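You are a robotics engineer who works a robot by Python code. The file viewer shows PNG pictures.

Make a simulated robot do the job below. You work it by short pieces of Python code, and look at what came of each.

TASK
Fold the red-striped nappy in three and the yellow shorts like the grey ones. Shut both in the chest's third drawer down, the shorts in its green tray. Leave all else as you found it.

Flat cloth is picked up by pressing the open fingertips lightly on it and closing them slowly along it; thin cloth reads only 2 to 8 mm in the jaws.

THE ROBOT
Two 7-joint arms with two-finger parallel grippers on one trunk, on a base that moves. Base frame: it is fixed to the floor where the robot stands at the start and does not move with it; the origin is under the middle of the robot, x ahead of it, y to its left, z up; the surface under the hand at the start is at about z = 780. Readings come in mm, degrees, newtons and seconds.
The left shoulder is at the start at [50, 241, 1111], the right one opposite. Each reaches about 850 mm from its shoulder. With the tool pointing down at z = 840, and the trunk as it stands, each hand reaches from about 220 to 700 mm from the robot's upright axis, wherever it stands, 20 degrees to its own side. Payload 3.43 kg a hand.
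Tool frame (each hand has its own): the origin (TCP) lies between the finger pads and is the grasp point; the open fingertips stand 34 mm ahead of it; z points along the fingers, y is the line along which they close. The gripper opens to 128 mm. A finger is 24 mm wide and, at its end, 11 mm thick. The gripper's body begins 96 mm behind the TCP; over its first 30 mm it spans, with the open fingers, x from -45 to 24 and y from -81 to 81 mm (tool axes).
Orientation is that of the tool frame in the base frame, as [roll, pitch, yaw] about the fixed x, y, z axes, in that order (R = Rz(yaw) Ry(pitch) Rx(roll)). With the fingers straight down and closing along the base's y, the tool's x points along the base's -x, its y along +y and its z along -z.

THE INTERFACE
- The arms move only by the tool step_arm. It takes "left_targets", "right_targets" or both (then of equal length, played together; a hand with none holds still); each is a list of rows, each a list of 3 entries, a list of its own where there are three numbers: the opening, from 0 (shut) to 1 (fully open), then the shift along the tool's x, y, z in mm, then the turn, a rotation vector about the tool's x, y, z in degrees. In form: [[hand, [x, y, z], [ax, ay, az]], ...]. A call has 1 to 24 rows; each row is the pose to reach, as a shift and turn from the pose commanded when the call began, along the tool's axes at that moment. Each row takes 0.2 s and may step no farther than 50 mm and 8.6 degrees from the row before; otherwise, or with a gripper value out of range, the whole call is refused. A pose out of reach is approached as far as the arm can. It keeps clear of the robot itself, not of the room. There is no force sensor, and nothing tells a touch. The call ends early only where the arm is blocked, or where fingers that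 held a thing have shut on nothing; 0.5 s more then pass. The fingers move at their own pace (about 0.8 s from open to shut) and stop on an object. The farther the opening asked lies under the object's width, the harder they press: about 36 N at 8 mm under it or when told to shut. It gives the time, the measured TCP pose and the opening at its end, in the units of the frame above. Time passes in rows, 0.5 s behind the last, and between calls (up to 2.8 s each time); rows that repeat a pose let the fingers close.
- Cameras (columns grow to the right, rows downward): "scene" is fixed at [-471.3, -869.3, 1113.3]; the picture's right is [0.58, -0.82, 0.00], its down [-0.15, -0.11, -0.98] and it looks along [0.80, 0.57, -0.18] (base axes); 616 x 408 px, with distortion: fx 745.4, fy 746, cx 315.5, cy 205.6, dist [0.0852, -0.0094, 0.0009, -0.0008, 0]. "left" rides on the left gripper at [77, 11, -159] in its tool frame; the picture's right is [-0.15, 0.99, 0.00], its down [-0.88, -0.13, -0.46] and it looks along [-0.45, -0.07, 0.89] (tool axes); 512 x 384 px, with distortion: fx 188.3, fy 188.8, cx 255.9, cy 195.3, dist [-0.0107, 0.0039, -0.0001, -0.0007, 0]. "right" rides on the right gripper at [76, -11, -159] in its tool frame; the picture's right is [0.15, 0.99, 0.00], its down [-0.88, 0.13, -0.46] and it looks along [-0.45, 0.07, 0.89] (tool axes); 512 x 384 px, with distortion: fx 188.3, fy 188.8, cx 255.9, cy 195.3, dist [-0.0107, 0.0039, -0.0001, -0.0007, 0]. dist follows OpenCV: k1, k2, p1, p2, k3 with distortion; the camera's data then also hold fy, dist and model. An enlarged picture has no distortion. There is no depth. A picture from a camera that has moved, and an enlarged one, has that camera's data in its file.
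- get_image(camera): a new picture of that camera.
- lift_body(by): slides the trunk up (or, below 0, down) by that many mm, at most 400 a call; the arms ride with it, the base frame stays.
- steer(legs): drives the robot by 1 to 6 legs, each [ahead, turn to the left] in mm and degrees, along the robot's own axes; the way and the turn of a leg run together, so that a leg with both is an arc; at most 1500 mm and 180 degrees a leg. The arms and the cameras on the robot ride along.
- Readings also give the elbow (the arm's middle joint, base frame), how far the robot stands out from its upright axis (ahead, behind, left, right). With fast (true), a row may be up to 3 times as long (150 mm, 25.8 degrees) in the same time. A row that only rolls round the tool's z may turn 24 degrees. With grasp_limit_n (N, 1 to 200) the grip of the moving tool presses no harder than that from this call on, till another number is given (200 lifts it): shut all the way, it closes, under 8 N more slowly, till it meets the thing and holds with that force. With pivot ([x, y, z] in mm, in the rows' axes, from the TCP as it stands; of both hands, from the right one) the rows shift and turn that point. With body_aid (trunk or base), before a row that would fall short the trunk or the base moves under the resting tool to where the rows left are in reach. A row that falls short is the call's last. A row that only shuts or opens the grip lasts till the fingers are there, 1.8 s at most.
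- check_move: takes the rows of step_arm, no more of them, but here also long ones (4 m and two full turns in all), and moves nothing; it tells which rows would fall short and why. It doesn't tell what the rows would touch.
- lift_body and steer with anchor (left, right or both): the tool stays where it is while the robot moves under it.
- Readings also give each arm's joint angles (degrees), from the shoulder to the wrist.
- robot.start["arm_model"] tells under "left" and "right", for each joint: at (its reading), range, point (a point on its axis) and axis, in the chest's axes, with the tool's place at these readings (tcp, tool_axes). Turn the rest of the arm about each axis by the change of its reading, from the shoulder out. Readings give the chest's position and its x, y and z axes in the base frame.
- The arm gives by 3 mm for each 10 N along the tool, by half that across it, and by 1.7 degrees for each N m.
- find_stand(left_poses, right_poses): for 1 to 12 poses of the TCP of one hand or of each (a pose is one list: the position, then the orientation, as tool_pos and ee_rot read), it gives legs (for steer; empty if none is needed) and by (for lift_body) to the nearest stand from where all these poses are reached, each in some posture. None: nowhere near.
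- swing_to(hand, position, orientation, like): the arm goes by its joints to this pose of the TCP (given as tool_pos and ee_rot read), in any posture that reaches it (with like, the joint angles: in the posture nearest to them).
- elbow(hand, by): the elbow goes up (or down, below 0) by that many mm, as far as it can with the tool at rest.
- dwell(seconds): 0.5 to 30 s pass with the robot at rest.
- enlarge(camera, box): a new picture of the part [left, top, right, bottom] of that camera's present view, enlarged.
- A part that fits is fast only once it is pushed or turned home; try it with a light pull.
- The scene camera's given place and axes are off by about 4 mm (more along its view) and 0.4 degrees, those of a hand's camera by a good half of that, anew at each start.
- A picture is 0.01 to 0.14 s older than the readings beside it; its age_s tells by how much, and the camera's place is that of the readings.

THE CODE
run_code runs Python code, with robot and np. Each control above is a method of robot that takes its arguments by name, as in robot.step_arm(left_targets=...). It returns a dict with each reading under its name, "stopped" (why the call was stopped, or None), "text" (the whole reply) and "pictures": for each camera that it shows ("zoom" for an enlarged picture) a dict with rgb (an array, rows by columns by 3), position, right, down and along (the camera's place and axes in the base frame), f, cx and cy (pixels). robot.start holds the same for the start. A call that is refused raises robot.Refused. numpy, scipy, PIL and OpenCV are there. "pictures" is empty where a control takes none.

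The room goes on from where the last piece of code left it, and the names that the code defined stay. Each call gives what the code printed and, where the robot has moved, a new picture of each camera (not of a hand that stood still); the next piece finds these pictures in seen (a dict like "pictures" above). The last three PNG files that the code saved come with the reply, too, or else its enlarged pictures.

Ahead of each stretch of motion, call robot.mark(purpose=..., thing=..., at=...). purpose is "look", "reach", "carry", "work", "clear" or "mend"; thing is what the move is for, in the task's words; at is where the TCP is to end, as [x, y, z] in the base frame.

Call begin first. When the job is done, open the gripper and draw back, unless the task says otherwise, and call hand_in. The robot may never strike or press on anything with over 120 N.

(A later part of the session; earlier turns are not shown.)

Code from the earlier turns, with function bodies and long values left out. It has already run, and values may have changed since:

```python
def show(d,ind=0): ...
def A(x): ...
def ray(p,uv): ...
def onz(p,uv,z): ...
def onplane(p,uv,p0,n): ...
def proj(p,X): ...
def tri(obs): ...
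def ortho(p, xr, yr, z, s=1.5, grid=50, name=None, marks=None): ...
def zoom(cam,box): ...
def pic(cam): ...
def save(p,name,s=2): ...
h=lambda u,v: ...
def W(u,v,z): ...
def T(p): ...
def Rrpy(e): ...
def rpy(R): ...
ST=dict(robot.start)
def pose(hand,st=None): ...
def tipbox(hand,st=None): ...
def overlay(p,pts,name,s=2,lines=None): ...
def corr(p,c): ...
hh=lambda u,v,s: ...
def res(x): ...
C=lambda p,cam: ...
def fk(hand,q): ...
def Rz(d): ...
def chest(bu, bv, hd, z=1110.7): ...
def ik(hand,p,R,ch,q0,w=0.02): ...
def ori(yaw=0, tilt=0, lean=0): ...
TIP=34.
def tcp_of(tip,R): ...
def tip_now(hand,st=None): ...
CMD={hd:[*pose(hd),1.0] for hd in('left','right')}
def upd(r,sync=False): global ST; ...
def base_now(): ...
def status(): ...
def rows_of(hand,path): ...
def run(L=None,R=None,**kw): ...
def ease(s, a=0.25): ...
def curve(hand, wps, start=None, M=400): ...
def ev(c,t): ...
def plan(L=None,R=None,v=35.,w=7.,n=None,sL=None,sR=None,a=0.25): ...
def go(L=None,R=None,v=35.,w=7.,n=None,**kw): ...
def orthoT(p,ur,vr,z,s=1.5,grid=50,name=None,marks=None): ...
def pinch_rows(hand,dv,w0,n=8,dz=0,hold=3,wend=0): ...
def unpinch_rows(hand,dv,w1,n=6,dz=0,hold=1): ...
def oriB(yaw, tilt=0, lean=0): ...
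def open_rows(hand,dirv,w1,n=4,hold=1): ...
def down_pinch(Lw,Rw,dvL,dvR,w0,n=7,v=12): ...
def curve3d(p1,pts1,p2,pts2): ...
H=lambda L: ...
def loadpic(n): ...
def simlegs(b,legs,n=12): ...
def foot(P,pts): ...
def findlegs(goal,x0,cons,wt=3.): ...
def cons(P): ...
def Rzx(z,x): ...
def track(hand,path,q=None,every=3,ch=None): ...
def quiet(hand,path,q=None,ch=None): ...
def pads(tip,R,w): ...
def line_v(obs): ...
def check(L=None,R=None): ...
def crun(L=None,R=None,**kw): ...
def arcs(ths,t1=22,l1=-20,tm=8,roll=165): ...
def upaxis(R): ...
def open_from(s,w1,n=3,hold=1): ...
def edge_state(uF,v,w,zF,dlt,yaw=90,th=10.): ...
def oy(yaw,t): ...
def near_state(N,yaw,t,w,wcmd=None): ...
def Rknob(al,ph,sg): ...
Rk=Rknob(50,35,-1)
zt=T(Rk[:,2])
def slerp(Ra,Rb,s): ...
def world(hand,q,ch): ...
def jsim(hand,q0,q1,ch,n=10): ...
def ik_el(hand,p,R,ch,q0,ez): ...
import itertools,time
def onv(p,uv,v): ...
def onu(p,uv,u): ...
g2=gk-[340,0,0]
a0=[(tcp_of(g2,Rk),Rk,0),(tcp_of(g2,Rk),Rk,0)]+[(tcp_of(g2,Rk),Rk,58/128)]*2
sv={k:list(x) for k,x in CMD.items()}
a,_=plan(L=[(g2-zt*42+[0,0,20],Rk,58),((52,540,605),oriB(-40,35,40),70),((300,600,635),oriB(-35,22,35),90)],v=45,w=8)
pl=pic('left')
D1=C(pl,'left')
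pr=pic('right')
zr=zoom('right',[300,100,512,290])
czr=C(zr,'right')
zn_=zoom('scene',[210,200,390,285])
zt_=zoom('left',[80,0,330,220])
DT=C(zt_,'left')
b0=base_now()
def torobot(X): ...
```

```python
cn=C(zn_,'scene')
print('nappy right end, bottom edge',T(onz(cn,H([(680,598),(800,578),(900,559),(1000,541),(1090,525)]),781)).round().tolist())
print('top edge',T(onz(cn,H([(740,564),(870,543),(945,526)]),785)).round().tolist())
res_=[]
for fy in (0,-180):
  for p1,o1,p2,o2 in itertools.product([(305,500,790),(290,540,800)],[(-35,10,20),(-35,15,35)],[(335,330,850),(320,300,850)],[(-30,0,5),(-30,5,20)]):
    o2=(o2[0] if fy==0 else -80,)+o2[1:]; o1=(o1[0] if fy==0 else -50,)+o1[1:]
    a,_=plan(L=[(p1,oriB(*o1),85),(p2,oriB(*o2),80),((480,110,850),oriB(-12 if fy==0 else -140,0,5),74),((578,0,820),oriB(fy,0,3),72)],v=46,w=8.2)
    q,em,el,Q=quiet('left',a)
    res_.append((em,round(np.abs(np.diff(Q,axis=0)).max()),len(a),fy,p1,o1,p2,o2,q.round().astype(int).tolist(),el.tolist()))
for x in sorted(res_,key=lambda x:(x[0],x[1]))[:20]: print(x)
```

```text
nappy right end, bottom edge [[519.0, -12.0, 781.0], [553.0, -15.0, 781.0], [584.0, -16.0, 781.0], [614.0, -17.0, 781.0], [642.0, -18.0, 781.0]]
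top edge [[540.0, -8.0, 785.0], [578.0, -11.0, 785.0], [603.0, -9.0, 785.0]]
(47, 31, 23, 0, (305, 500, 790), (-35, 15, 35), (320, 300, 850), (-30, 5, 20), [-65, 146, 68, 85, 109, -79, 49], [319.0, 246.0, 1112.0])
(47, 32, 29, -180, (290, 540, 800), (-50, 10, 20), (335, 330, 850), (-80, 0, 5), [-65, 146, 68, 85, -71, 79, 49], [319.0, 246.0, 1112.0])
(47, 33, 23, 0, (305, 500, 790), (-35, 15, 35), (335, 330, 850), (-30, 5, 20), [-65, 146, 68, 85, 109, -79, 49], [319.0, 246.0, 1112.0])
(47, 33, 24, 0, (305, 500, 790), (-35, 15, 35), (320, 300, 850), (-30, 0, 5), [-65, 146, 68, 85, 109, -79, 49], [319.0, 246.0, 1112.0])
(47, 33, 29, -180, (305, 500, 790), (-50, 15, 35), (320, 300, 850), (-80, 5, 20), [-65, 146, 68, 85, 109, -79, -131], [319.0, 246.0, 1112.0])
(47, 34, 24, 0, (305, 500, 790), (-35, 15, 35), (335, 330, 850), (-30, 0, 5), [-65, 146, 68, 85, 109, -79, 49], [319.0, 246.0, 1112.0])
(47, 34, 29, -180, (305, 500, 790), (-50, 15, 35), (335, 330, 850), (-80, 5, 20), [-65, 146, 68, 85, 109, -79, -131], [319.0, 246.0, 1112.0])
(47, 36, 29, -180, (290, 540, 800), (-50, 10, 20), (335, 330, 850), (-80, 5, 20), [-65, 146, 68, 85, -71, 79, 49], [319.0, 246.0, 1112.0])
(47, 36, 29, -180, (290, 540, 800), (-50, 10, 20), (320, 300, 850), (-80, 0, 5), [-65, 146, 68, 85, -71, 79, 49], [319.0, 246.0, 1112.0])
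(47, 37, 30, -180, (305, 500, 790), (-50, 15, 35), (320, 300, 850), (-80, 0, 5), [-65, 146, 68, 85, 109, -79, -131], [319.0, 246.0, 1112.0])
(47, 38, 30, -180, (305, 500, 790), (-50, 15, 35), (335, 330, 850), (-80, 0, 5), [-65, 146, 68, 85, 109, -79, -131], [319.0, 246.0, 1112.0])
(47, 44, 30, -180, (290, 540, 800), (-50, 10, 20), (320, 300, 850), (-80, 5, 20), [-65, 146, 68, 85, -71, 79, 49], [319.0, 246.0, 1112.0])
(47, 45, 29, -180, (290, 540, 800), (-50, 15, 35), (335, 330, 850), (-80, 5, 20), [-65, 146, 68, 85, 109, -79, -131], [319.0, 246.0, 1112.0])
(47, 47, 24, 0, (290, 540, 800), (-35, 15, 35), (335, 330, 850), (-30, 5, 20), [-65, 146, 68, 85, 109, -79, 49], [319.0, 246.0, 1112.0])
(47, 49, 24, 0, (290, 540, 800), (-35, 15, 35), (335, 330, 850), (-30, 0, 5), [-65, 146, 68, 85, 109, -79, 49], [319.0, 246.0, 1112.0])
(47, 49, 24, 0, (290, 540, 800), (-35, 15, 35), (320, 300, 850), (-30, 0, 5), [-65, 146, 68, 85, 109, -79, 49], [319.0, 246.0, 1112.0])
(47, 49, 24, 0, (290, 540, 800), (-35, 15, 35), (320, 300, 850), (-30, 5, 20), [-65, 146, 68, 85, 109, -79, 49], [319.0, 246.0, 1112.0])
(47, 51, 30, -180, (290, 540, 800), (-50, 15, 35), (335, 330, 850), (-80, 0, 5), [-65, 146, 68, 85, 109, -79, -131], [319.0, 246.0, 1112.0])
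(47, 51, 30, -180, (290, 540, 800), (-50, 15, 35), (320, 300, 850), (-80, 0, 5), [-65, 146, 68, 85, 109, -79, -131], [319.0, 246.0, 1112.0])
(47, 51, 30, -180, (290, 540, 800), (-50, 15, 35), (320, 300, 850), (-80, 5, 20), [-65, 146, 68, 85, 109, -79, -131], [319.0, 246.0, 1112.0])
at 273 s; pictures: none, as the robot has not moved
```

```python
chN=(A(ST['chest position']),A(ST['chest axes']).T); q0=A(ST['left_joint angles'])
Re_=oriB(0,0,3)
for tipE in [(578,0,850),(450,60,900)]:
    q1,e,el=ik('left',tcp_of(tipE,Re_),Re_,chN,A([75,25,-55,85,85,-95,55.])); print(q1.round(),e,el)
    jsim('left',q0,q1,chN,n=8)
for ez in (980,900):
    qs=q0.copy()
    for z in np.linspace(1117,ez,6)[1:]: qs=ik_el('left',CMD['left'][0],CMD['left'][1],chN,qs,z)
    print(ez,qs.round(),world('left',qs,chN)[2][3].round())
    a,_=plan(L=[((305,500,790),oriB(-35,15,30),85),((330,320,850),oriB(-30,8,15),80),((480,110,850),oriB(-12,0,5),74),((578,0,820),Re_,72)],v=46,w=8.2)
    track('left',a,q=qs,every=3)
```

```text
[  90.   20.  -66.   65.   77. -114.   45.] 0.007615887412064986 [ 368.67424898  173.84201224 1013.27305884]
0.0 tip [301. 599. 635.] body [array([228., 462., 691.]), array([285., 571., 797.])] cam [177. 532. 788.] elb [ 118.  384. 1117.]
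0.1 tip [327. 606. 613.] body [array([281., 455., 660.]), array([288., 574., 770.])] cam [197. 509. 742.] elb [  91.  403. 1060.]
0.2 tip [362. 581. 581.] body [array([344., 427., 637.]), array([310., 551., 735.])] cam [239. 465. 703.] elb [ 92. 408. 998.]
0.4 tip [412. 521. 553.] body [array([416., 375., 629.]), array([355., 503., 707.])] cam [303. 403. 685.] elb [120. 398. 943.]
0.5 tip [476. 431. 548.] body [array([492., 300., 647.]), array([419., 433., 703.])] cam [376. 327. 698.] elb [169. 374. 905.]
0.6 tip [539. 320. 579.] body [array([560., 208., 698.]), array([487., 349., 733.])] cam [445. 243. 747.] elb [231. 338. 893.]
0.8 tip [586. 202. 647.] body [array([603., 106., 780.]), array([545., 256., 798.])] cam [495. 157. 829.] elb [292. 290. 910.]
0.9 tip [600.  92. 743.] body [array([611.,   4., 882.]), array([578., 163., 891.])] cam [515.  76. 932.] elb [341. 235. 952.]
1.0 tip [578.  -0. 850.] body [array([578., -88., 990.]), array([578.,  73., 998.])] cam [ 501.    1. 1043.] elb [ 369.  174. 1013.]
[ 101.   43.  -74.  101.  102. -114.   63.] 0.007305429879879618 [ 309.38235466  286.39782726 1056.3717477 ]
0.0 tip [301. 599. 635.] body [array([228., 462., 691.]), array([285., 571., 797.])] cam [177. 532. 788.] elb [ 118.  384. 1117.]
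0.1 tip [323. 586. 621.] body [array([282., 436., 675.]), array([281., 561., 778.])] cam [193. 491. 752.] elb [  89.  400. 1076.]
0.2 tip [354. 544. 599.] body [array([342., 395., 670.]), array([296., 527., 753.])] cam [233. 434. 728.] elb [  84.  408. 1029.]
0.4 tip [398. 471. 587.] body [array([406., 337., 683.]), array([332., 471., 738.])] cam [288. 365. 728.] elb [101. 407. 986.]
0.5 tip [447. 375. 600.] body [array([465., 264., 721.]), array([381., 400., 750.])] cam [344. 291. 760.] elb [138. 397. 956.]
0.6 tip [487. 272. 647.] body [array([507., 183., 785.]), array([427., 324., 792.])] cam [389. 220. 823.] elb [187. 379. 947.]
0.8 tip [503. 177. 722.] body [array([520., 101., 868.]), array([459., 250., 863.])] cam [410. 156. 907.] elb [238. 354. 961.]
0.9 tip [489. 104. 811.] body [array([501.,  28., 957.]), array([467., 186., 952.])] cam [ 404.  103. 1001.] elb [282. 323. 999.]
1.0 tip [450.  60. 900.] body [array([ 450.,  -28., 1040.]), array([ 450.,  133., 1048.])] cam [ 373.   61. 1093.] elb [ 309.  286. 1056.]
980 [  97.  117. -125.  103.   34.  -46.   -8.] [-43. 388. 980.]
left 0 0 [96, 117, -124, 103, 34, -47, -9] [-44. 387. 981.]
left 3 0 [93, 120, -111, 111, 42, -58, -17] [-60. 381. 990.]
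left 6 0 [94, 119, -91, 124, 58, -84, -23] [-55. 384. 995.]
left 9 0 [100, 105, -78, 130, 80, -108, -8] [ 18. 405. 999.]
left 12 0 [100, 81, -78, 125, 93, -112, 21] [ 147.  398. 1022.]
left 15 0 [99, 55, -80, 105, 95, -109, 38] [ 268.  333. 1038.]
left 18 0 [97, 34, -82, 82, 92, -106, 46] [ 340.  243. 1043.]
left 21 0 [96, 24, -84, 68, 90, -102, 47] [ 362.  193. 1038.]
left 22 0 [96, 23, -84, 67, 90, -102, 47] [ 363.  189. 1038.]
900 [ 122.  127. -132.  103.   32.  -56.  -27.] [-65. 359. 900.]
left 0 0 [122, 127, -131, 103, 32, -57, -27] [-65. 359. 901.]
left 3 0 [118, 127, -121, 111, 38, -68, -31] [-69. 362. 914.]
left 6 0 [119, 121, -105, 124, 52, -95, -30] [-44. 379. 931.]
left 9 0 [125, 105, -99, 130, 76, -114, -9] [ 31. 405. 968.]
left 12 0 [119, 81, -98, 125, 95, -109, 21] [ 141.  399. 1037.]
left 15 0 [113, 55, -99, 105, 101, -101, 37] [ 256.  334. 1079.]
left 18 0 [108, 34, -99, 82, 102, -97, 45] [ 330.  243. 1086.]
left 21 0 [105, 23, -99, 68, 102, -94, 46] [ 355.  192. 1076.]
left 22 0 [104, 23, -99, 67, 102, -94, 46] [ 356.  189. 1075.]
at 273 s; pictures: none, as the robot has not moved
```

```python
robot.mark(purpose='reach',thing='red-striped nappy',at=list(tcp_of((580,8,783),Re_)))
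r=robot.elbow(hand='left',by=-135); upd(r); status()
pl=pic('left')
```

```text
t 276.1 stopped None base [  10.3 -138.8   -2.1] chest z 1005.6
left tip [300.2 600.  634.2] err [ 0.3 -0.1 -0.8] 0.3 w 88.7 q [96, 116, -125, 103, 33, -46, -7] elb [-42. 388. 981.]
right tip [ 429.5 -342.1  855. ] err [-0.3 -0.2 -1.2] 0.0 w 70.2 q [116, 46, -99, 113, 104, -89, -27] elb [ 245. -602. 1104.]
at 276 s; pictures: scene
```

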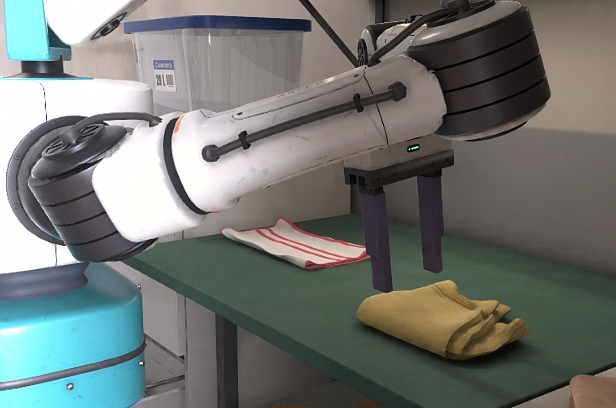

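```python
def seqsim(hand,q,states,ch,n=6,pr=True):
    # states: (tip,R) list, interpolated
    for (pa,Ra),(pb,Rb) in zip(states[:-1],states[1:]):
        em=0
        for s in np.linspace(0,1,n+1)[1:]:
            R=slerp(Ra,Rb,s); q,e,el=ik(hand,tcp_of(A(pa)+(A(pb)-A(pa))*s,R),R,ch,q); em=max(em,e)
        if pr: print(hand,pb,round(em),q.round().astype(int).tolist(),el.round())
    return q
def here(hand,q,ch):
    p,R,pts=world(hand,q,ch); return (T(p+R[:,2]*TIP).round(),R)
chN=(A(ST['chest position']),A(ST['chest axes']).T)
for fy in (0,-180):
    print('yaw',fy); q=A(ST['left_joint angles'])
    q=seqsim('left',q,[here('left',q,chN),((305,500,790),oriB(-35,15,30)),((330,320,850),oriB(-30 if fy==0 else -80,8,15)),((480,110,850),oriB(-12 if fy==0 else -140,0,5)),((580,10,783),oriB(fy,0,5)),((560,110,1050),oriB(fy,0,15))],chN)
    for zc in (900,):
        ch=chest(-205,730,5,zc); st=here('left',q,ch); print(st[0])
        q=seqsim('left',q,[st,((165,955,640),oriB(fy+90,0,0)),((165,955,585),oriB(fy+90,0,0)),((310,955,500),oriB(fy+90,10,0)),((410,955,350),oriB(fy+90,26,0))],ch)
q=A(ST['right_joint angles'])
q=seqsim('right',q,[here('right',q,chN),((450,-340,786),oriB(90,16,0)),((470,-340,980),oriB(90,25,0))],chN)
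ch=chest(-205,730,5,900); st=here('right',q,ch); print(st[0])
q=seqsim('right',q,[st,((330,720,650),oriB(90,35,0)),((385,720,480),oriB(90,35,0)),((285,720,358),oriB(90,14,0))],ch)
```

```text
yaw 0
left (305, 500, 790) 0 [95, 119, -91, 124, 58, -84, -23] [-55. 384. 994.]
left (330, 320, 850) 0 [102, 97, -78, 131, 87, -111, 3] [  60.  409. 1006.]
left (480, 110, 850) 0 [99, 49, -81, 99, 95, -108, 41] [ 293.  309. 1042.]
left (580, 10, 783) 0 [93, 24, -86, 69, 87, -99, 47] [ 363.  192. 1022.]
left (560, 110, 1050) 0 [133, 14, -122, 43, 117, -114, 20] [ 300.  149. 1205.]
[ 311. 1049.  944.]
left (165, 955, 640) 0 [135, 33, -143, 119, 116, -54, 145] [   9. 1150. 1078.]
left (165, 955, 585) 0 [128, 30, -146, 119, 108, -47, 150] [  37. 1140. 1054.]
left (310, 955, 500) 0 [108, 20, -145, 90, 103, -38, 145] [ 100. 1097.  975.]
left (410, 955, 350) 0 [79, 9, -146, 55, 80, -20, 158] [ 118. 1039.  823.]
yaw -180
left (305, 500, 790) 0 [95, 119, -91, 124, 58, -84, -23] [-55. 384. 994.]
left (330, 320, 850) 0 [99, 97, -75, 131, 87, -111, -47] [  59.  409. 1008.]
left (480, 110, 850) 0 [96, 48, -78, 99, 94, -110, -87] [ 295.  308. 1035.]
left (580, 10, 783) 0 [92, 23, -84, 68, 85, -101, -133] [ 363.  192. 1016.]
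left (560, 110, 1050) 0 [133, 14, -122, 43, 117, -114, -160] [ 300.  148. 1205.]
[ 311. 1049.  944.]
left (165, 955, 640) 0 [135, 33, -143, 119, 116, -54, -35] [   9. 1150. 1078.]
left (165, 955, 585) 0 [128, 30, -146, 119, 108, -47, -30] [  37. 1140. 1054.]
left (310, 955, 500) 0 [108, 20, -145, 90, 103, -38, -35] [ 100. 1097.  975.]
left (410, 955, 350) 0 [79, 9, -146, 55, 80, -20, -22] [ 118. 1039.  823.]
right (450, -340, 786) 0 [110, 48, -105, 121, 86, -78, -19] [ 248. -611. 1075.]
right (470, -340, 980) 0 [127, 46, -92, 111, 101, -92, -27] [ 223. -598. 1146.]
[279. 591. 874.]
right (330, 720, 650) 0 [103, 20, -109, 110, 61, -77, 12] [164. 433. 960.]
right (385, 720, 480) 0 [84, 13, -119, 86, 44, -60, 13] [172. 469. 857.]
right (285, 720, 358) 0 [72, 10, -119, 76, 61, -54, 0] [158. 483. 795.]
at 276 s; pictures: none, as the robot has not moved
```

```python
Rn=oy(87,2)
Lw=[((300,500,790),oriB(-50,14,28),85),((325,320,852),oriB(-88,6,14),76),((470,110,856),oriB(-142,0,5),70),((580,6,828),Rn,68)]
a,_=plan(L=Lw,v=46,w=8.2,a=0.18)
print(len(a)); track('left',a,every=3)
for p,R,o in a[::2]: print([T(p+R@A([0,s*(o*64+11),34])).round() for s in(-1,1)], [T(p+R@A([0,s*81,-110])).round() for s in(-1,1)], T(p+R@A([77,11,-159])).round())
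check(a,None)
```

```text
27
left 0 0 [96, 117, -123, 103, 35, -47, -9] [-44. 388. 982.]
left 3 0 [92, 120, -108, 112, 46, -59, -23] [-60. 381. 995.]
left 6 0 [91, 119, -85, 124, 64, -86, -41] [ -54.  384. 1005.]
left 9 0 [93, 108, -73, 128, 80, -105, -52] [   3.  402. 1008.]
left 12 0 [95, 93, -70, 129, 92, -113, -57] [  82.  409. 1013.]
left 15 0 [94, 72, -71, 121, 95, -113, -65] [ 193.  382. 1021.]
left 18 0 [94, 51, -73, 103, 94, -113, -85] [ 286.  318. 1027.]
left 21 0 [94, 34, -76, 84, 90, -110, -111] [ 339.  246. 1031.]
left 24 0 [94, 25, -78, 70, 87, -106, -133] [ 360.  200. 1029.]
left 26 0 [94, 24, -78, 67, 86, -105, -137] [ 363.  193. 1028.]
[array([280., 561., 603.]), array([320., 636., 676.])] [array([227., 462., 697.]), array([285., 571., 801.])] [177. 532. 794.]
[array([278., 549., 638.]), array([322., 624., 708.])] [array([226., 452., 735.]), array([291., 561., 836.])] [182. 524. 833.]
[array([272., 517., 705.]), array([328., 587., 768.])] [array([222., 425., 808.]), array([305., 529., 900.])] [193. 502. 908.]
[array([263., 460., 773.]), array([338., 518., 822.])] [array([214., 379., 885.]), array([328., 467., 959.])] [216. 460. 985.]
[array([262., 403., 813.]), array([351., 443., 845.])] [array([213., 338., 936.]), array([354., 402., 986.])] [ 249.  421. 1029.]
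[array([269., 351., 839.]), array([365., 369., 856.])] [array([222., 304., 970.]), array([378., 334., 998.])] [ 287.  379. 1052.]
[array([284., 299., 849.]), array([381., 293., 857.])] [array([238., 270., 986.]), array([399., 260., 999.])] [ 328.  328. 1058.]
[array([324., 249., 854.]), array([414., 218., 855.])] [array([281., 236., 995.]), array([435., 184., 998.])] [ 389.  271. 1058.]
[array([376., 199., 857.]), array([454., 147., 854.])] [array([ 342.,  201., 1001.]), array([476., 112., 996.])] [ 459.  208. 1056.]
[array([432., 153., 859.]), array([493.,  84., 853.])] [array([ 409.,  167., 1005.]), array([514.,  44., 994.])] [ 527.  143. 1052.]
[array([486., 113., 857.]), array([524.,  31., 849.])] [array([ 473.,  134., 1003.]), array([541., -13., 990.])] [ 582.   79. 1046.]
[array([538.,  76., 845.]), array([553., -13., 840.])] [array([534., 103., 991.]), array([561., -56., 981.])] [ 626.   23. 1034.]
[array([571.,  56., 834.]), array([572., -34., 830.])] [array([572.,  86., 979.]), array([572., -76., 973.])] [ 649.   -7. 1024.]
[array([582.,  51., 830.]), array([578., -39., 826.])] [array([584.,  82., 975.]), array([576., -80., 969.])] [ 656.  -16. 1020.]
every row is in reach
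at 276 s; pictures: scene
```

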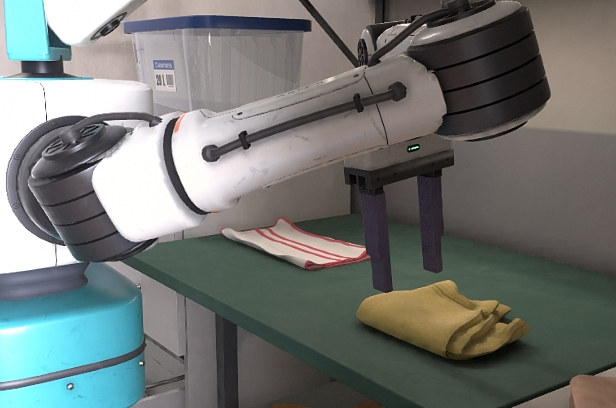

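```python
a,_=plan(L=Lw,v=47,w=8.45,a=0.1); print(len(a))
uF,vG=459.,-340.
tp,Rg=edge_state(uF,vG,68,787.0,7.7)
_,b=plan(R=[(tp+[0,0,35],Rg,68),(tp,Rg,68)],v=8)
b=[tuple(CMD['right'])]*(len(a)-len(b))+b
r=crun(a,b); status()
zl=zoom('left',[136,60,376,240]); NL=C(zl,'left'); save(zl,'zl.png',2)
z1=zoom('scene',[330,265,540,385]); save(z1,'z1.png',2)
pl=pic('left'); orthoT(C(pl,'left'),(470,700),(-80,300),785,s=2.5,grid=50,name='o.png')
```

```text
24
every row is in reach
t 281.3 stopped None base [  10.3 -138.8   -2.1] chest z 1005.3
left tip [580.2   6.  827.2] err [ 0.4 -0.1 -0.8] 0.3 w 68.6 q [99, 24, -88, 66, 94, -100, -138] elb [ 360.  194. 1051.]
right tip [ 425.1 -340.3  784.8] err [-0.2 -0.3  1.1] 0.2 w 67.1 q [109, 47, -104, 116, 97, -82, -24] elb [ 255. -604. 1076.]
at 281 s; pictures: scene, right, left, zl.png, z1.png, o.png
```

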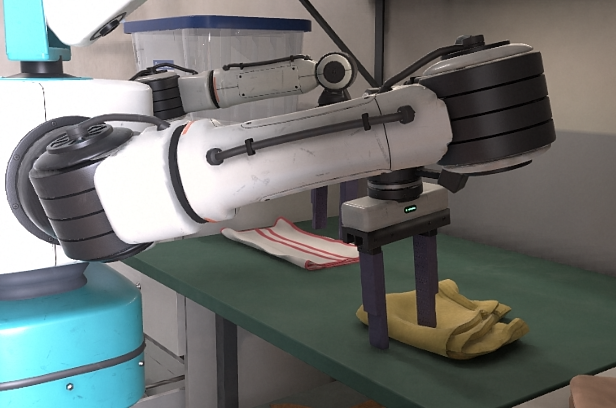

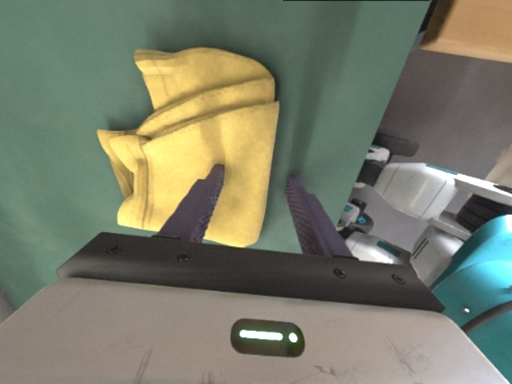

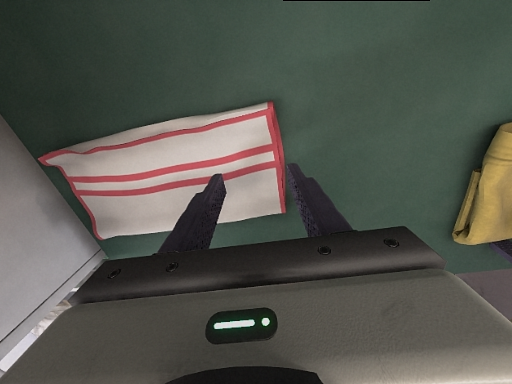

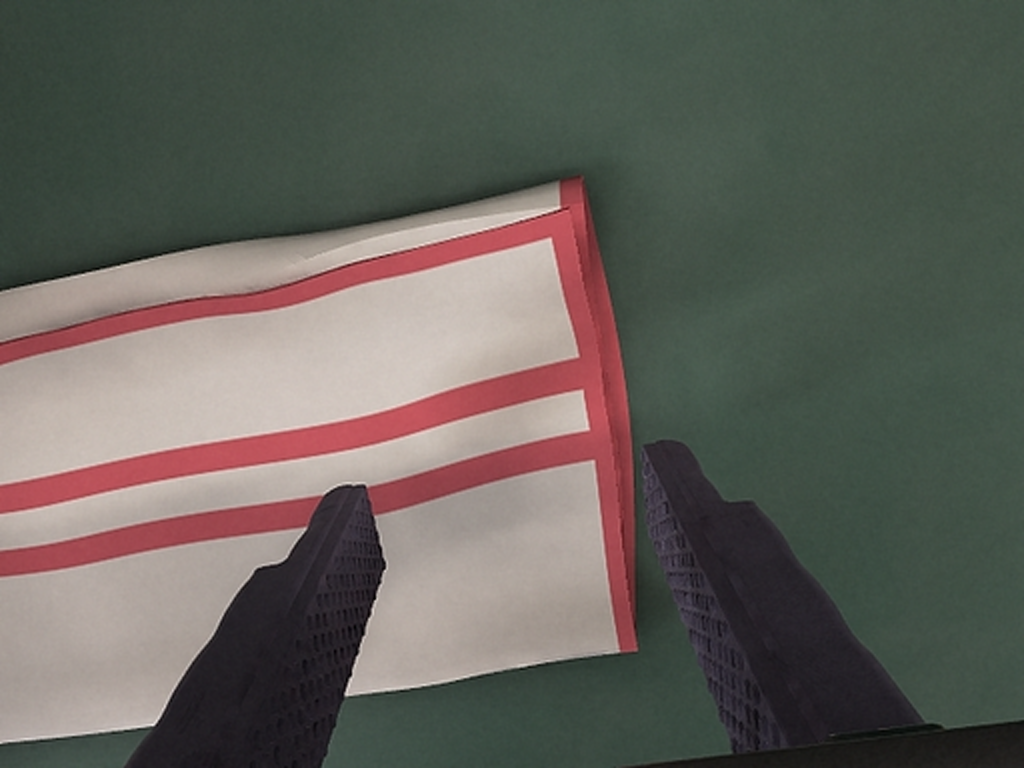

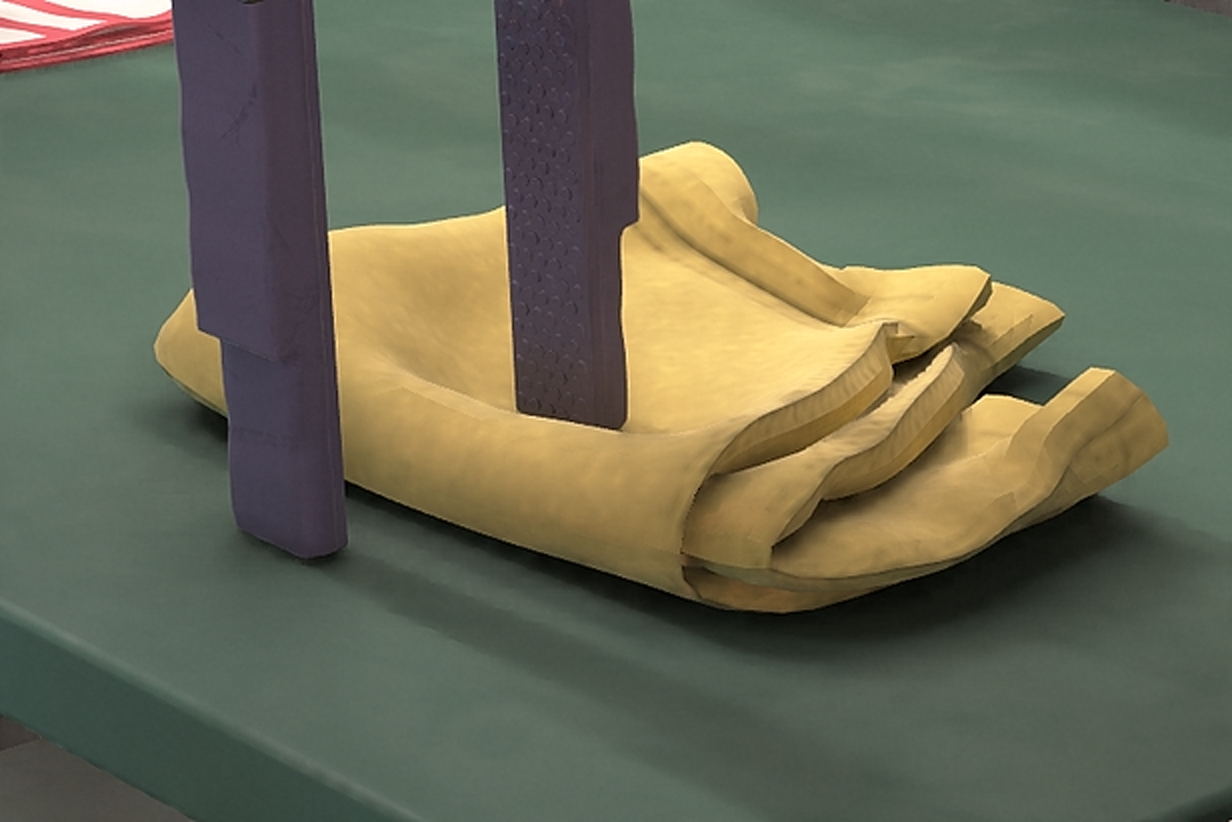

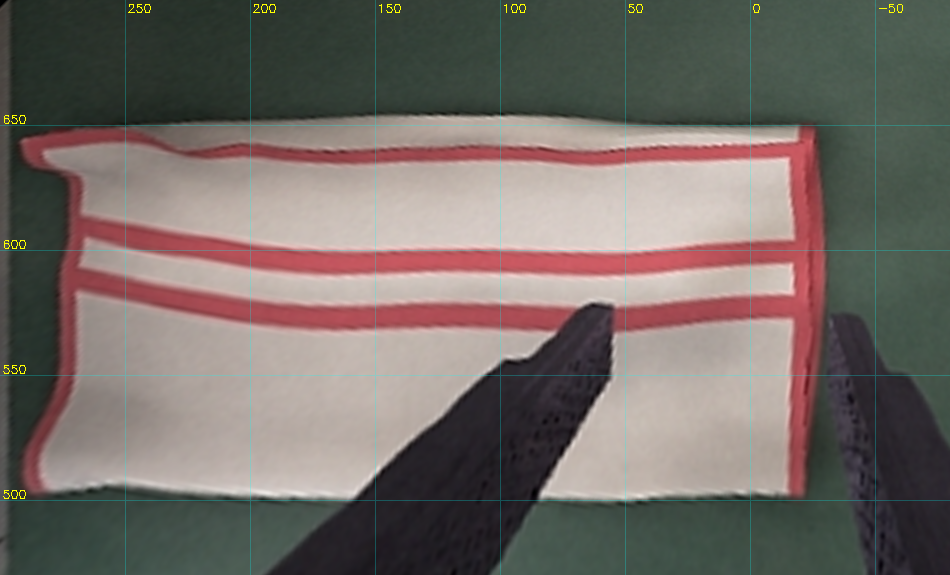

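```python
def edge2(F,psi,w,dlt,th=10.):
    t=np.degrees(np.arcsin(dlt/(w+th))); e=A([np.cos(np.radians(psi)),np.sin(np.radians(psi)),0])
    c=e*np.cos(np.radians(t))+A([0,0,np.sin(np.radians(t))])
    return A(F)-c*w/2, oy(psi,t)
FN=A([578,30,781.6]); FS=A([459,-340,786.8])
tp,Rg=edge2(FN,90,72,2.4)
robot.mark(purpose='reach',thing='red-striped nappy',at=list(tcp_of(tp,Rg)))
a,_=plan(L=[(tp+[0,0,14],Rg,72),(tp,Rg,72)],v=9)
r=crun(a,None); status()
z1=zoom('scene',[280,215,400,290]); save(z1,'z0.png',2)
```

```text
every row is in reach
t 283.0 stopped None base [  10.3 -138.8   -2.1] chest z 1006.1
left tip [578.3  -5.9 781.6] err [0.2 0.1 1.1] 0.2 w 71.8 q [95, 24, -90, 69, 92, -95, -132] elb [ 362.  194. 1031.]
right tip [ 425.  -340.3  784.9] err [-0.3 -0.3  1.2] 0.3 w 67.1 q [109, 47, -104, 116, 97, -82, -24] elb [ 255. -604. 1077.]
at 283 s; pictures: scene, left, z0.png
```

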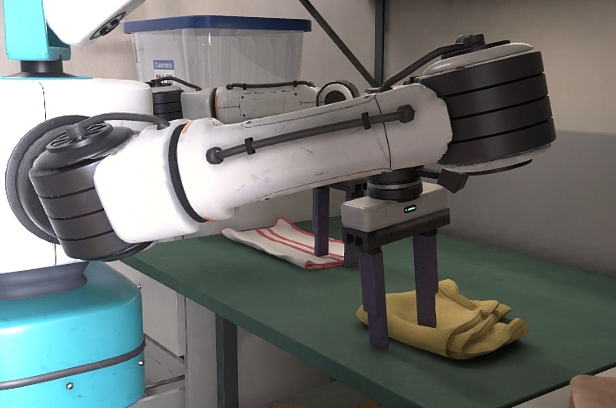

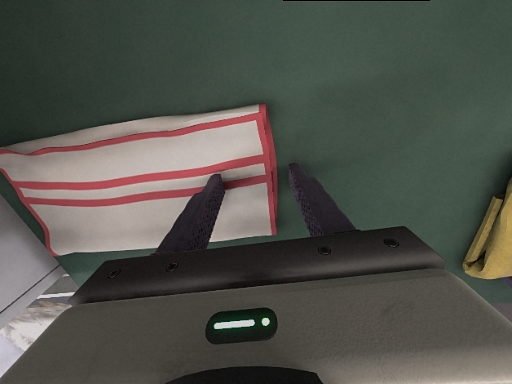

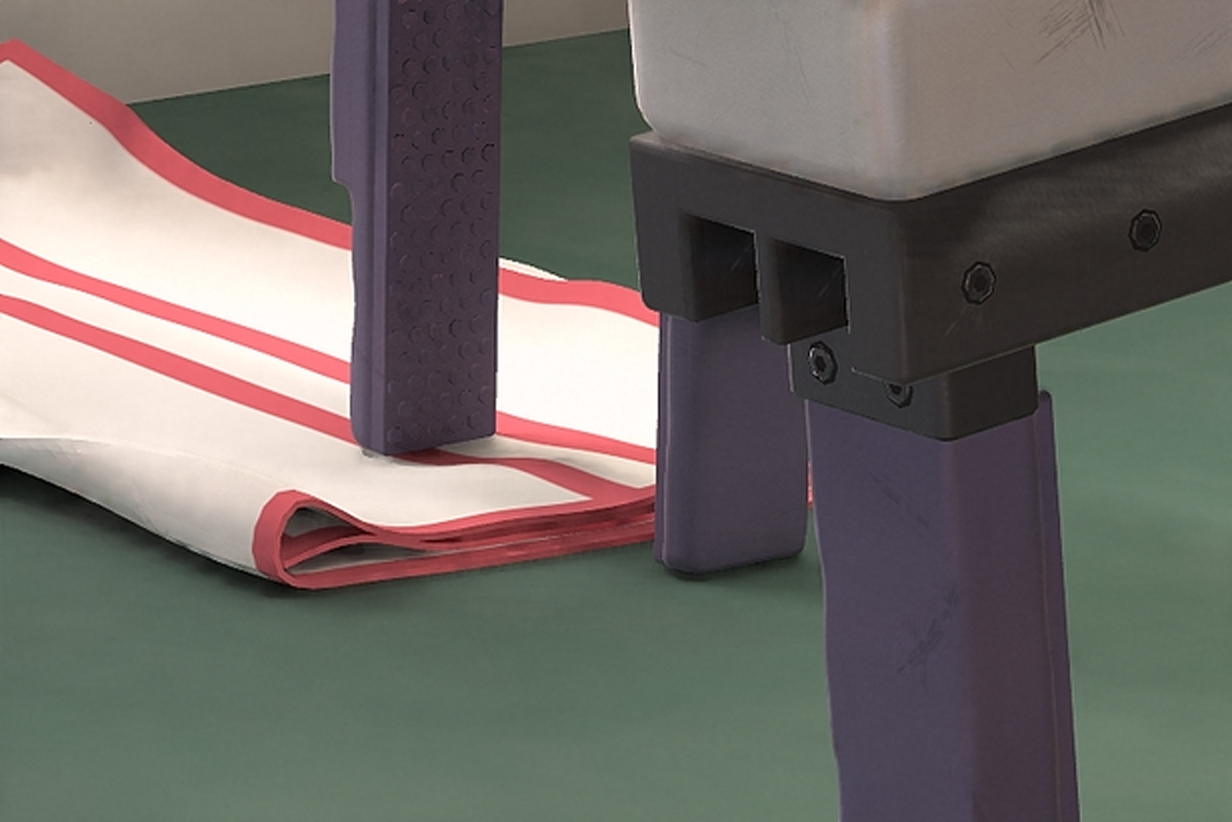

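```python
def close_rows(F,psi,dlt,w0,ws,wmin):
    rows=[]; prev=w0
    for w in ws:
        tp,Rg=edge2(F,psi,max(prev,wmin),dlt); rows.append((tcp_of(tp,Rg),Rg,w/128)); prev=w
    return rows
a=close_rows(FN,90,2.4,72,[67,62,57,52,47,42,37,32,32],7)
b=close_rows(FS,0,7.4,68,[64,60,56,52,48,44,40,36,36],18)
robot.mark(purpose='reach',thing='yellow shorts and red-striped nappy',at=list(b[-1][0]))
r=crun(a,b); status()
z0=zoom('scene',[280,215,400,290]); save(z0,'z0.png',2)
z1=zoom('scene',[330,265,540,385]); save(z1,'z1.png',2)
zl=zoom('left',[156,90,356,250]); save(zl,'zl.png',2)
```

```text
every row is in reach
t 285.1 stopped None base [  10.3 -138.8   -2.1] chest z 1006.0
left tip [578.4  12.8 781.9] err [ 0.5 -0.9  1.3] 0.5 w 30.9 q [95, 26, -90, 70, 92, -96, -134] elb [ 359.  203. 1031.]
right tip [ 439.6 -340.4  785.3] err [-1.5 -0.4  1.4] 0.3 w 36.1 q [109, 47, -104, 116, 94, -81, -24] elb [ 255. -604. 1076.]
at 286 s; pictures: scene, right, left, z0.png, z1.png, zl.png
```

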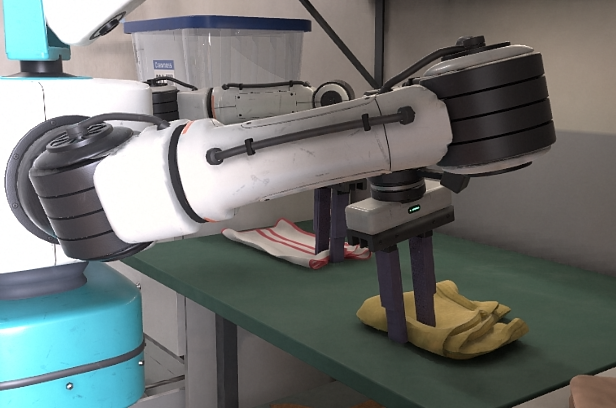

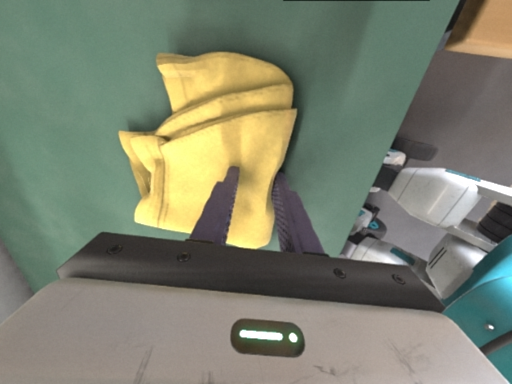

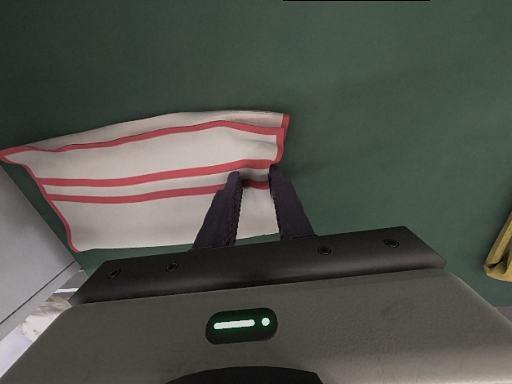

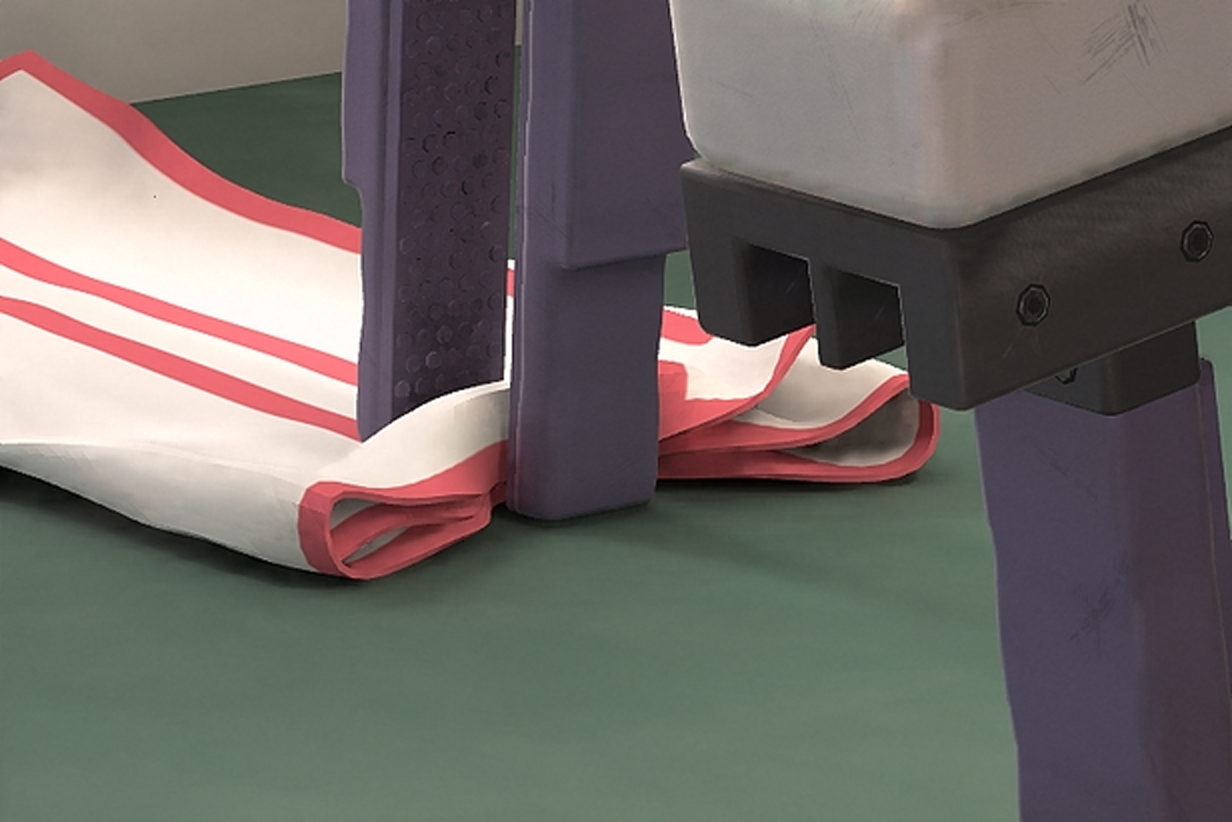

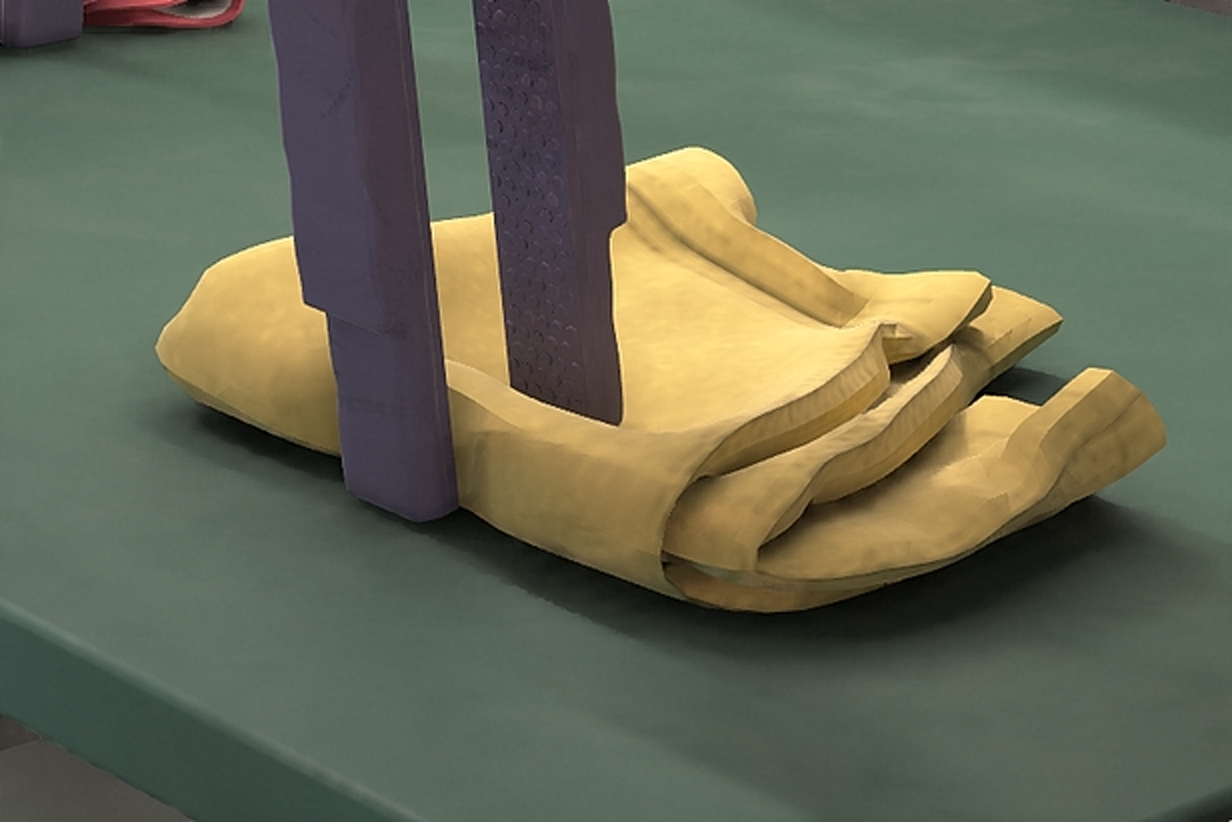

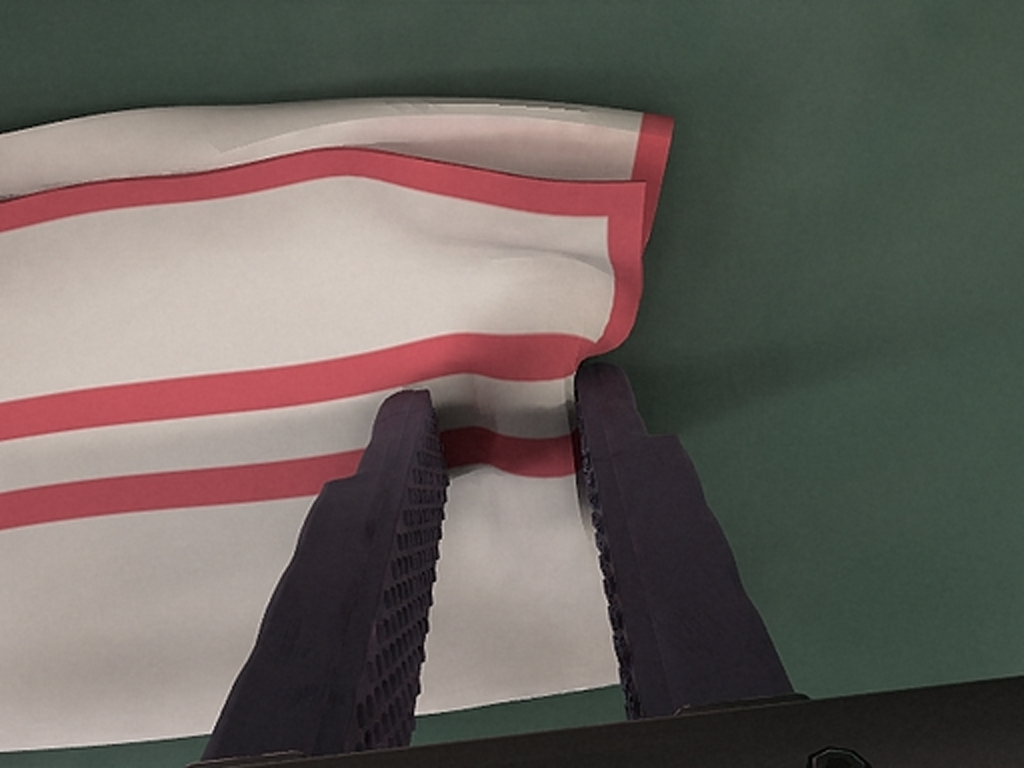

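```python
a=close_rows(FN,90,2.4,32,[27,22,17,12,5,0,0,0],10)
b=close_rows(FS+[0,0,0.3],0,7.0,36,[32,28,24,20,12,0,0,0],20)
r=crun(a,b); status()
tL=tip_now('left'); tR=tip_now('right')
robot.mark(purpose='carry',thing='yellow shorts and red-striped nappy',at=list(tcp_of(tR+[0,0,55],oy(0,20))))
a,b=plan(L=[(tL+[0,4,55],oy(90,10),0)],R=[(tR+[4,0,55],oy(0,20),0)],v=11)
r=crun(a,b); status()
z0=zoom('scene',[250,190,400,290]); save(z0,'z0.png',2)
z1=zoom('scene',[330,235,555,385]); save(z1,'z1.png',2)
```

```text
every row is in reach
t 287.7 stopped None base [  10.3 -138.8   -2.1] chest z 1005.1
left tip [578.2  24.3 782.4] err [ 0.1 -0.6  1.4] 0.2 w 8.3 q [97, 25, -93, 70, 91, -97, -134] elb [ 359.  199. 1038.]
right tip [ 448.2 -339.5  787.6] err [-1.   0.6  2.9] 0.2 w 10.7 q [109, 47, -104, 119, 89, -80, -21] elb [ 252. -607. 1075.]
every row is in reach
t 289.5 stopped None base [  10.3 -138.8   -2.1] chest z 1005.5
left tip [579.3  28.5 836.8] err [ 1.2  0.3 -0.6] 0.3 w 7.8 q [102, 22, -92, 66, 92, -104, -135] elb [ 360.  184. 1064.]
right tip [ 452.7 -339.9  841.4] err [ 0.6 -0.2 -1.2] 0.4 w 9.9 q [116, 49, -101, 122, 90, -82, -19] elb [ 237. -612. 1096.]
at 290 s; pictures: scene, right, left, z0.png, z1.png
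```

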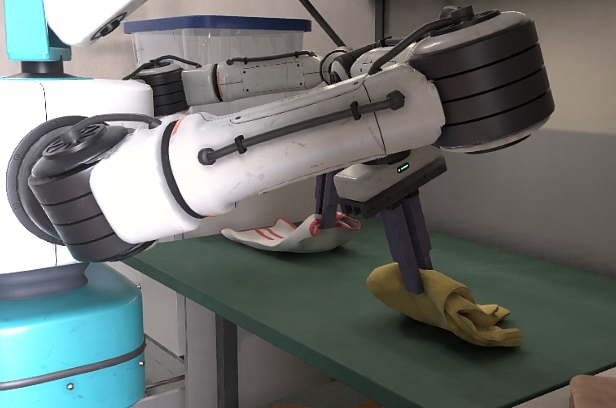

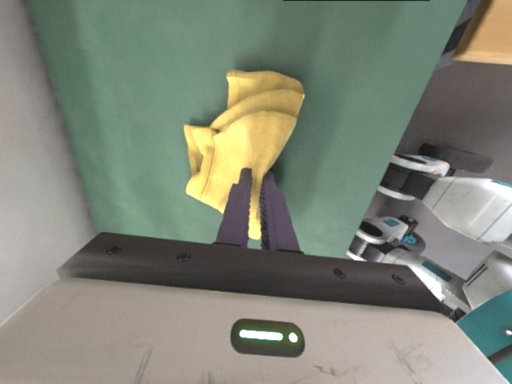

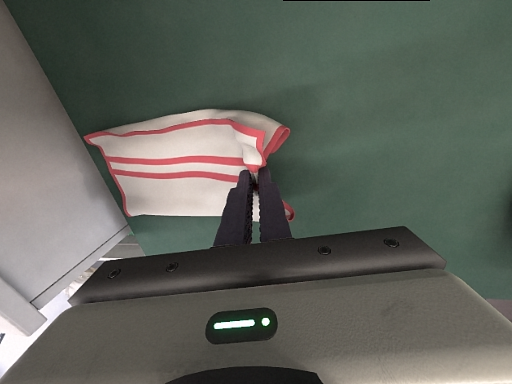

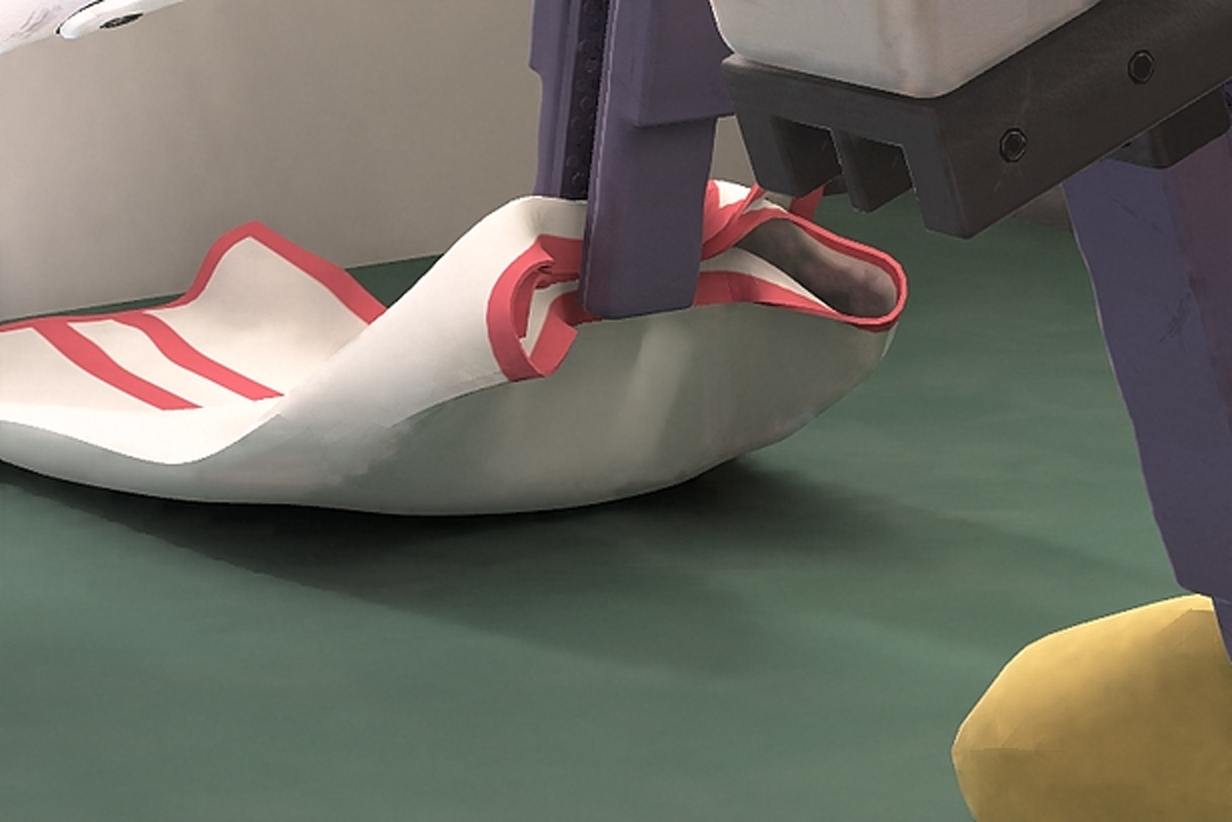

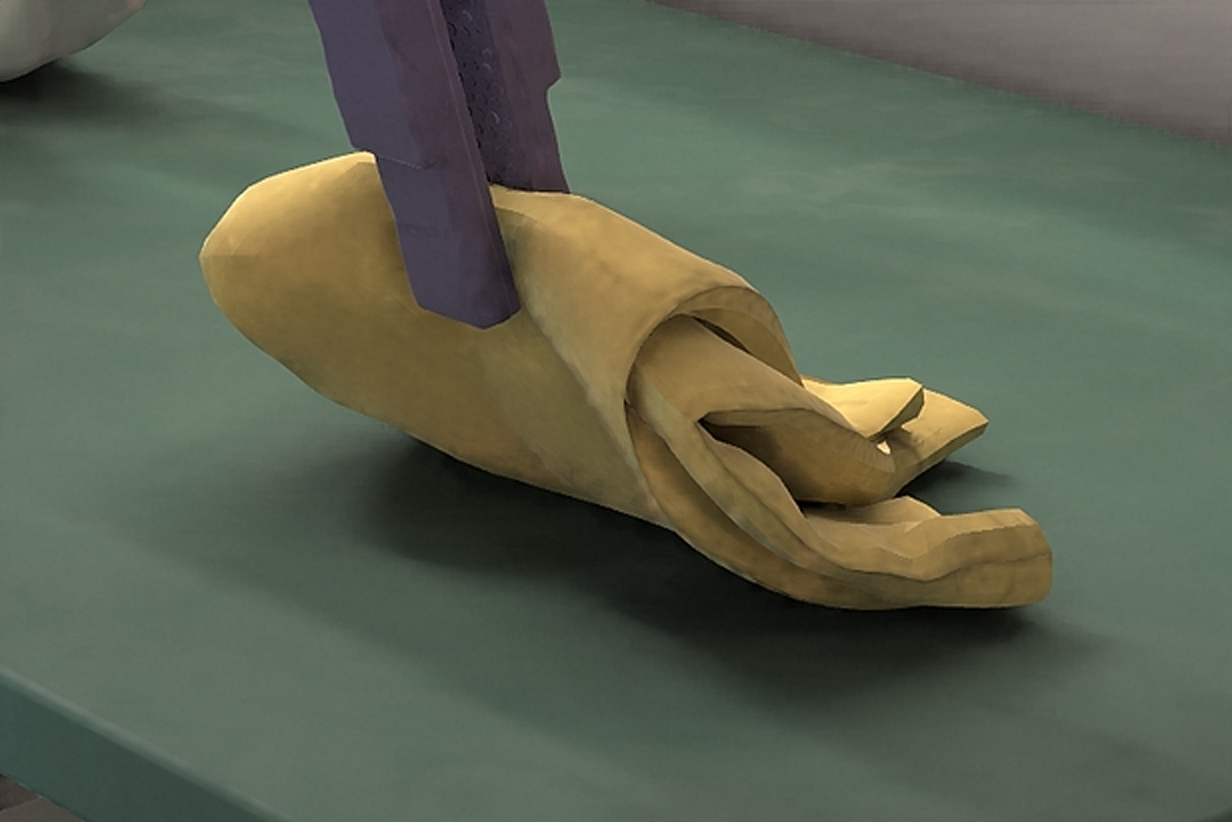

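```python
robot.mark(purpose='carry',thing='yellow shorts and red-striped nappy',at=list(tcp_of((410,30,1045),oy(165,0))))
r=robot.lift_body(by=115); upd(r,True); status()
tL=tip_now('left')
Lw=[((575,45,1035),oy(90,4),0),((520,48,1056),oy(115,0),0),((420,35,1050),oy(172,0),0)]
a,_=plan(L=Lw,v=20,w=6,a=0.3); print(len(a)); track('left',a,every=3); print(check(a,None))
```

```text
t 291.8 stopped None base [  10.2 -138.9   -2.1] chest z 1120.2
left tip [578.1  29.  948.6] err [0. 0. 0.] 0.0 w 7.8 q [102, 22, -93, 66, 92, -104, -135] elb [ 360.  183. 1179.]
right tip [ 451.7 -339.5  955.5] err [0. 0. 0.] 0.0 w 9.9 q [116, 49, -101, 122, 90, -82, -19] elb [ 237. -612. 1212.]
27
left 0 0 [102, 22, -93, 66, 93, -104, -135] [ 360.  184. 1180.]
left 3 0 [103, 23, -92, 65, 94, -105, -136] [ 357.  187. 1187.]
left 6 0 [106, 24, -90, 63, 96, -107, -138] [ 351.  193. 1203.]
left 9 0 [110, 28, -86, 66, 100, -110, -131] [ 338.  216. 1218.]
left 12 0 [111, 34, -85, 77, 104, -110, -107] [ 322.  246. 1220.]
left 15 0 [113, 38, -86, 86, 108, -109, -84] [ 310.  264. 1222.]
left 18 0 [115, 41, -87, 94, 111, -108, -61] [ 299.  276. 1226.]
left 21 0 [117, 42, -88, 100, 114, -106, -44] [ 290.  285. 1230.]
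left 24 0 [118, 43, -88, 102, 115, -105, -34] [ 286.  288. 1232.]
left 26 0 [118, 44, -88, 103, 115, -105, -32] [ 285.  289. 1233.]
every row is in reach
True
at 292 s; pictures: scene, right, left
```

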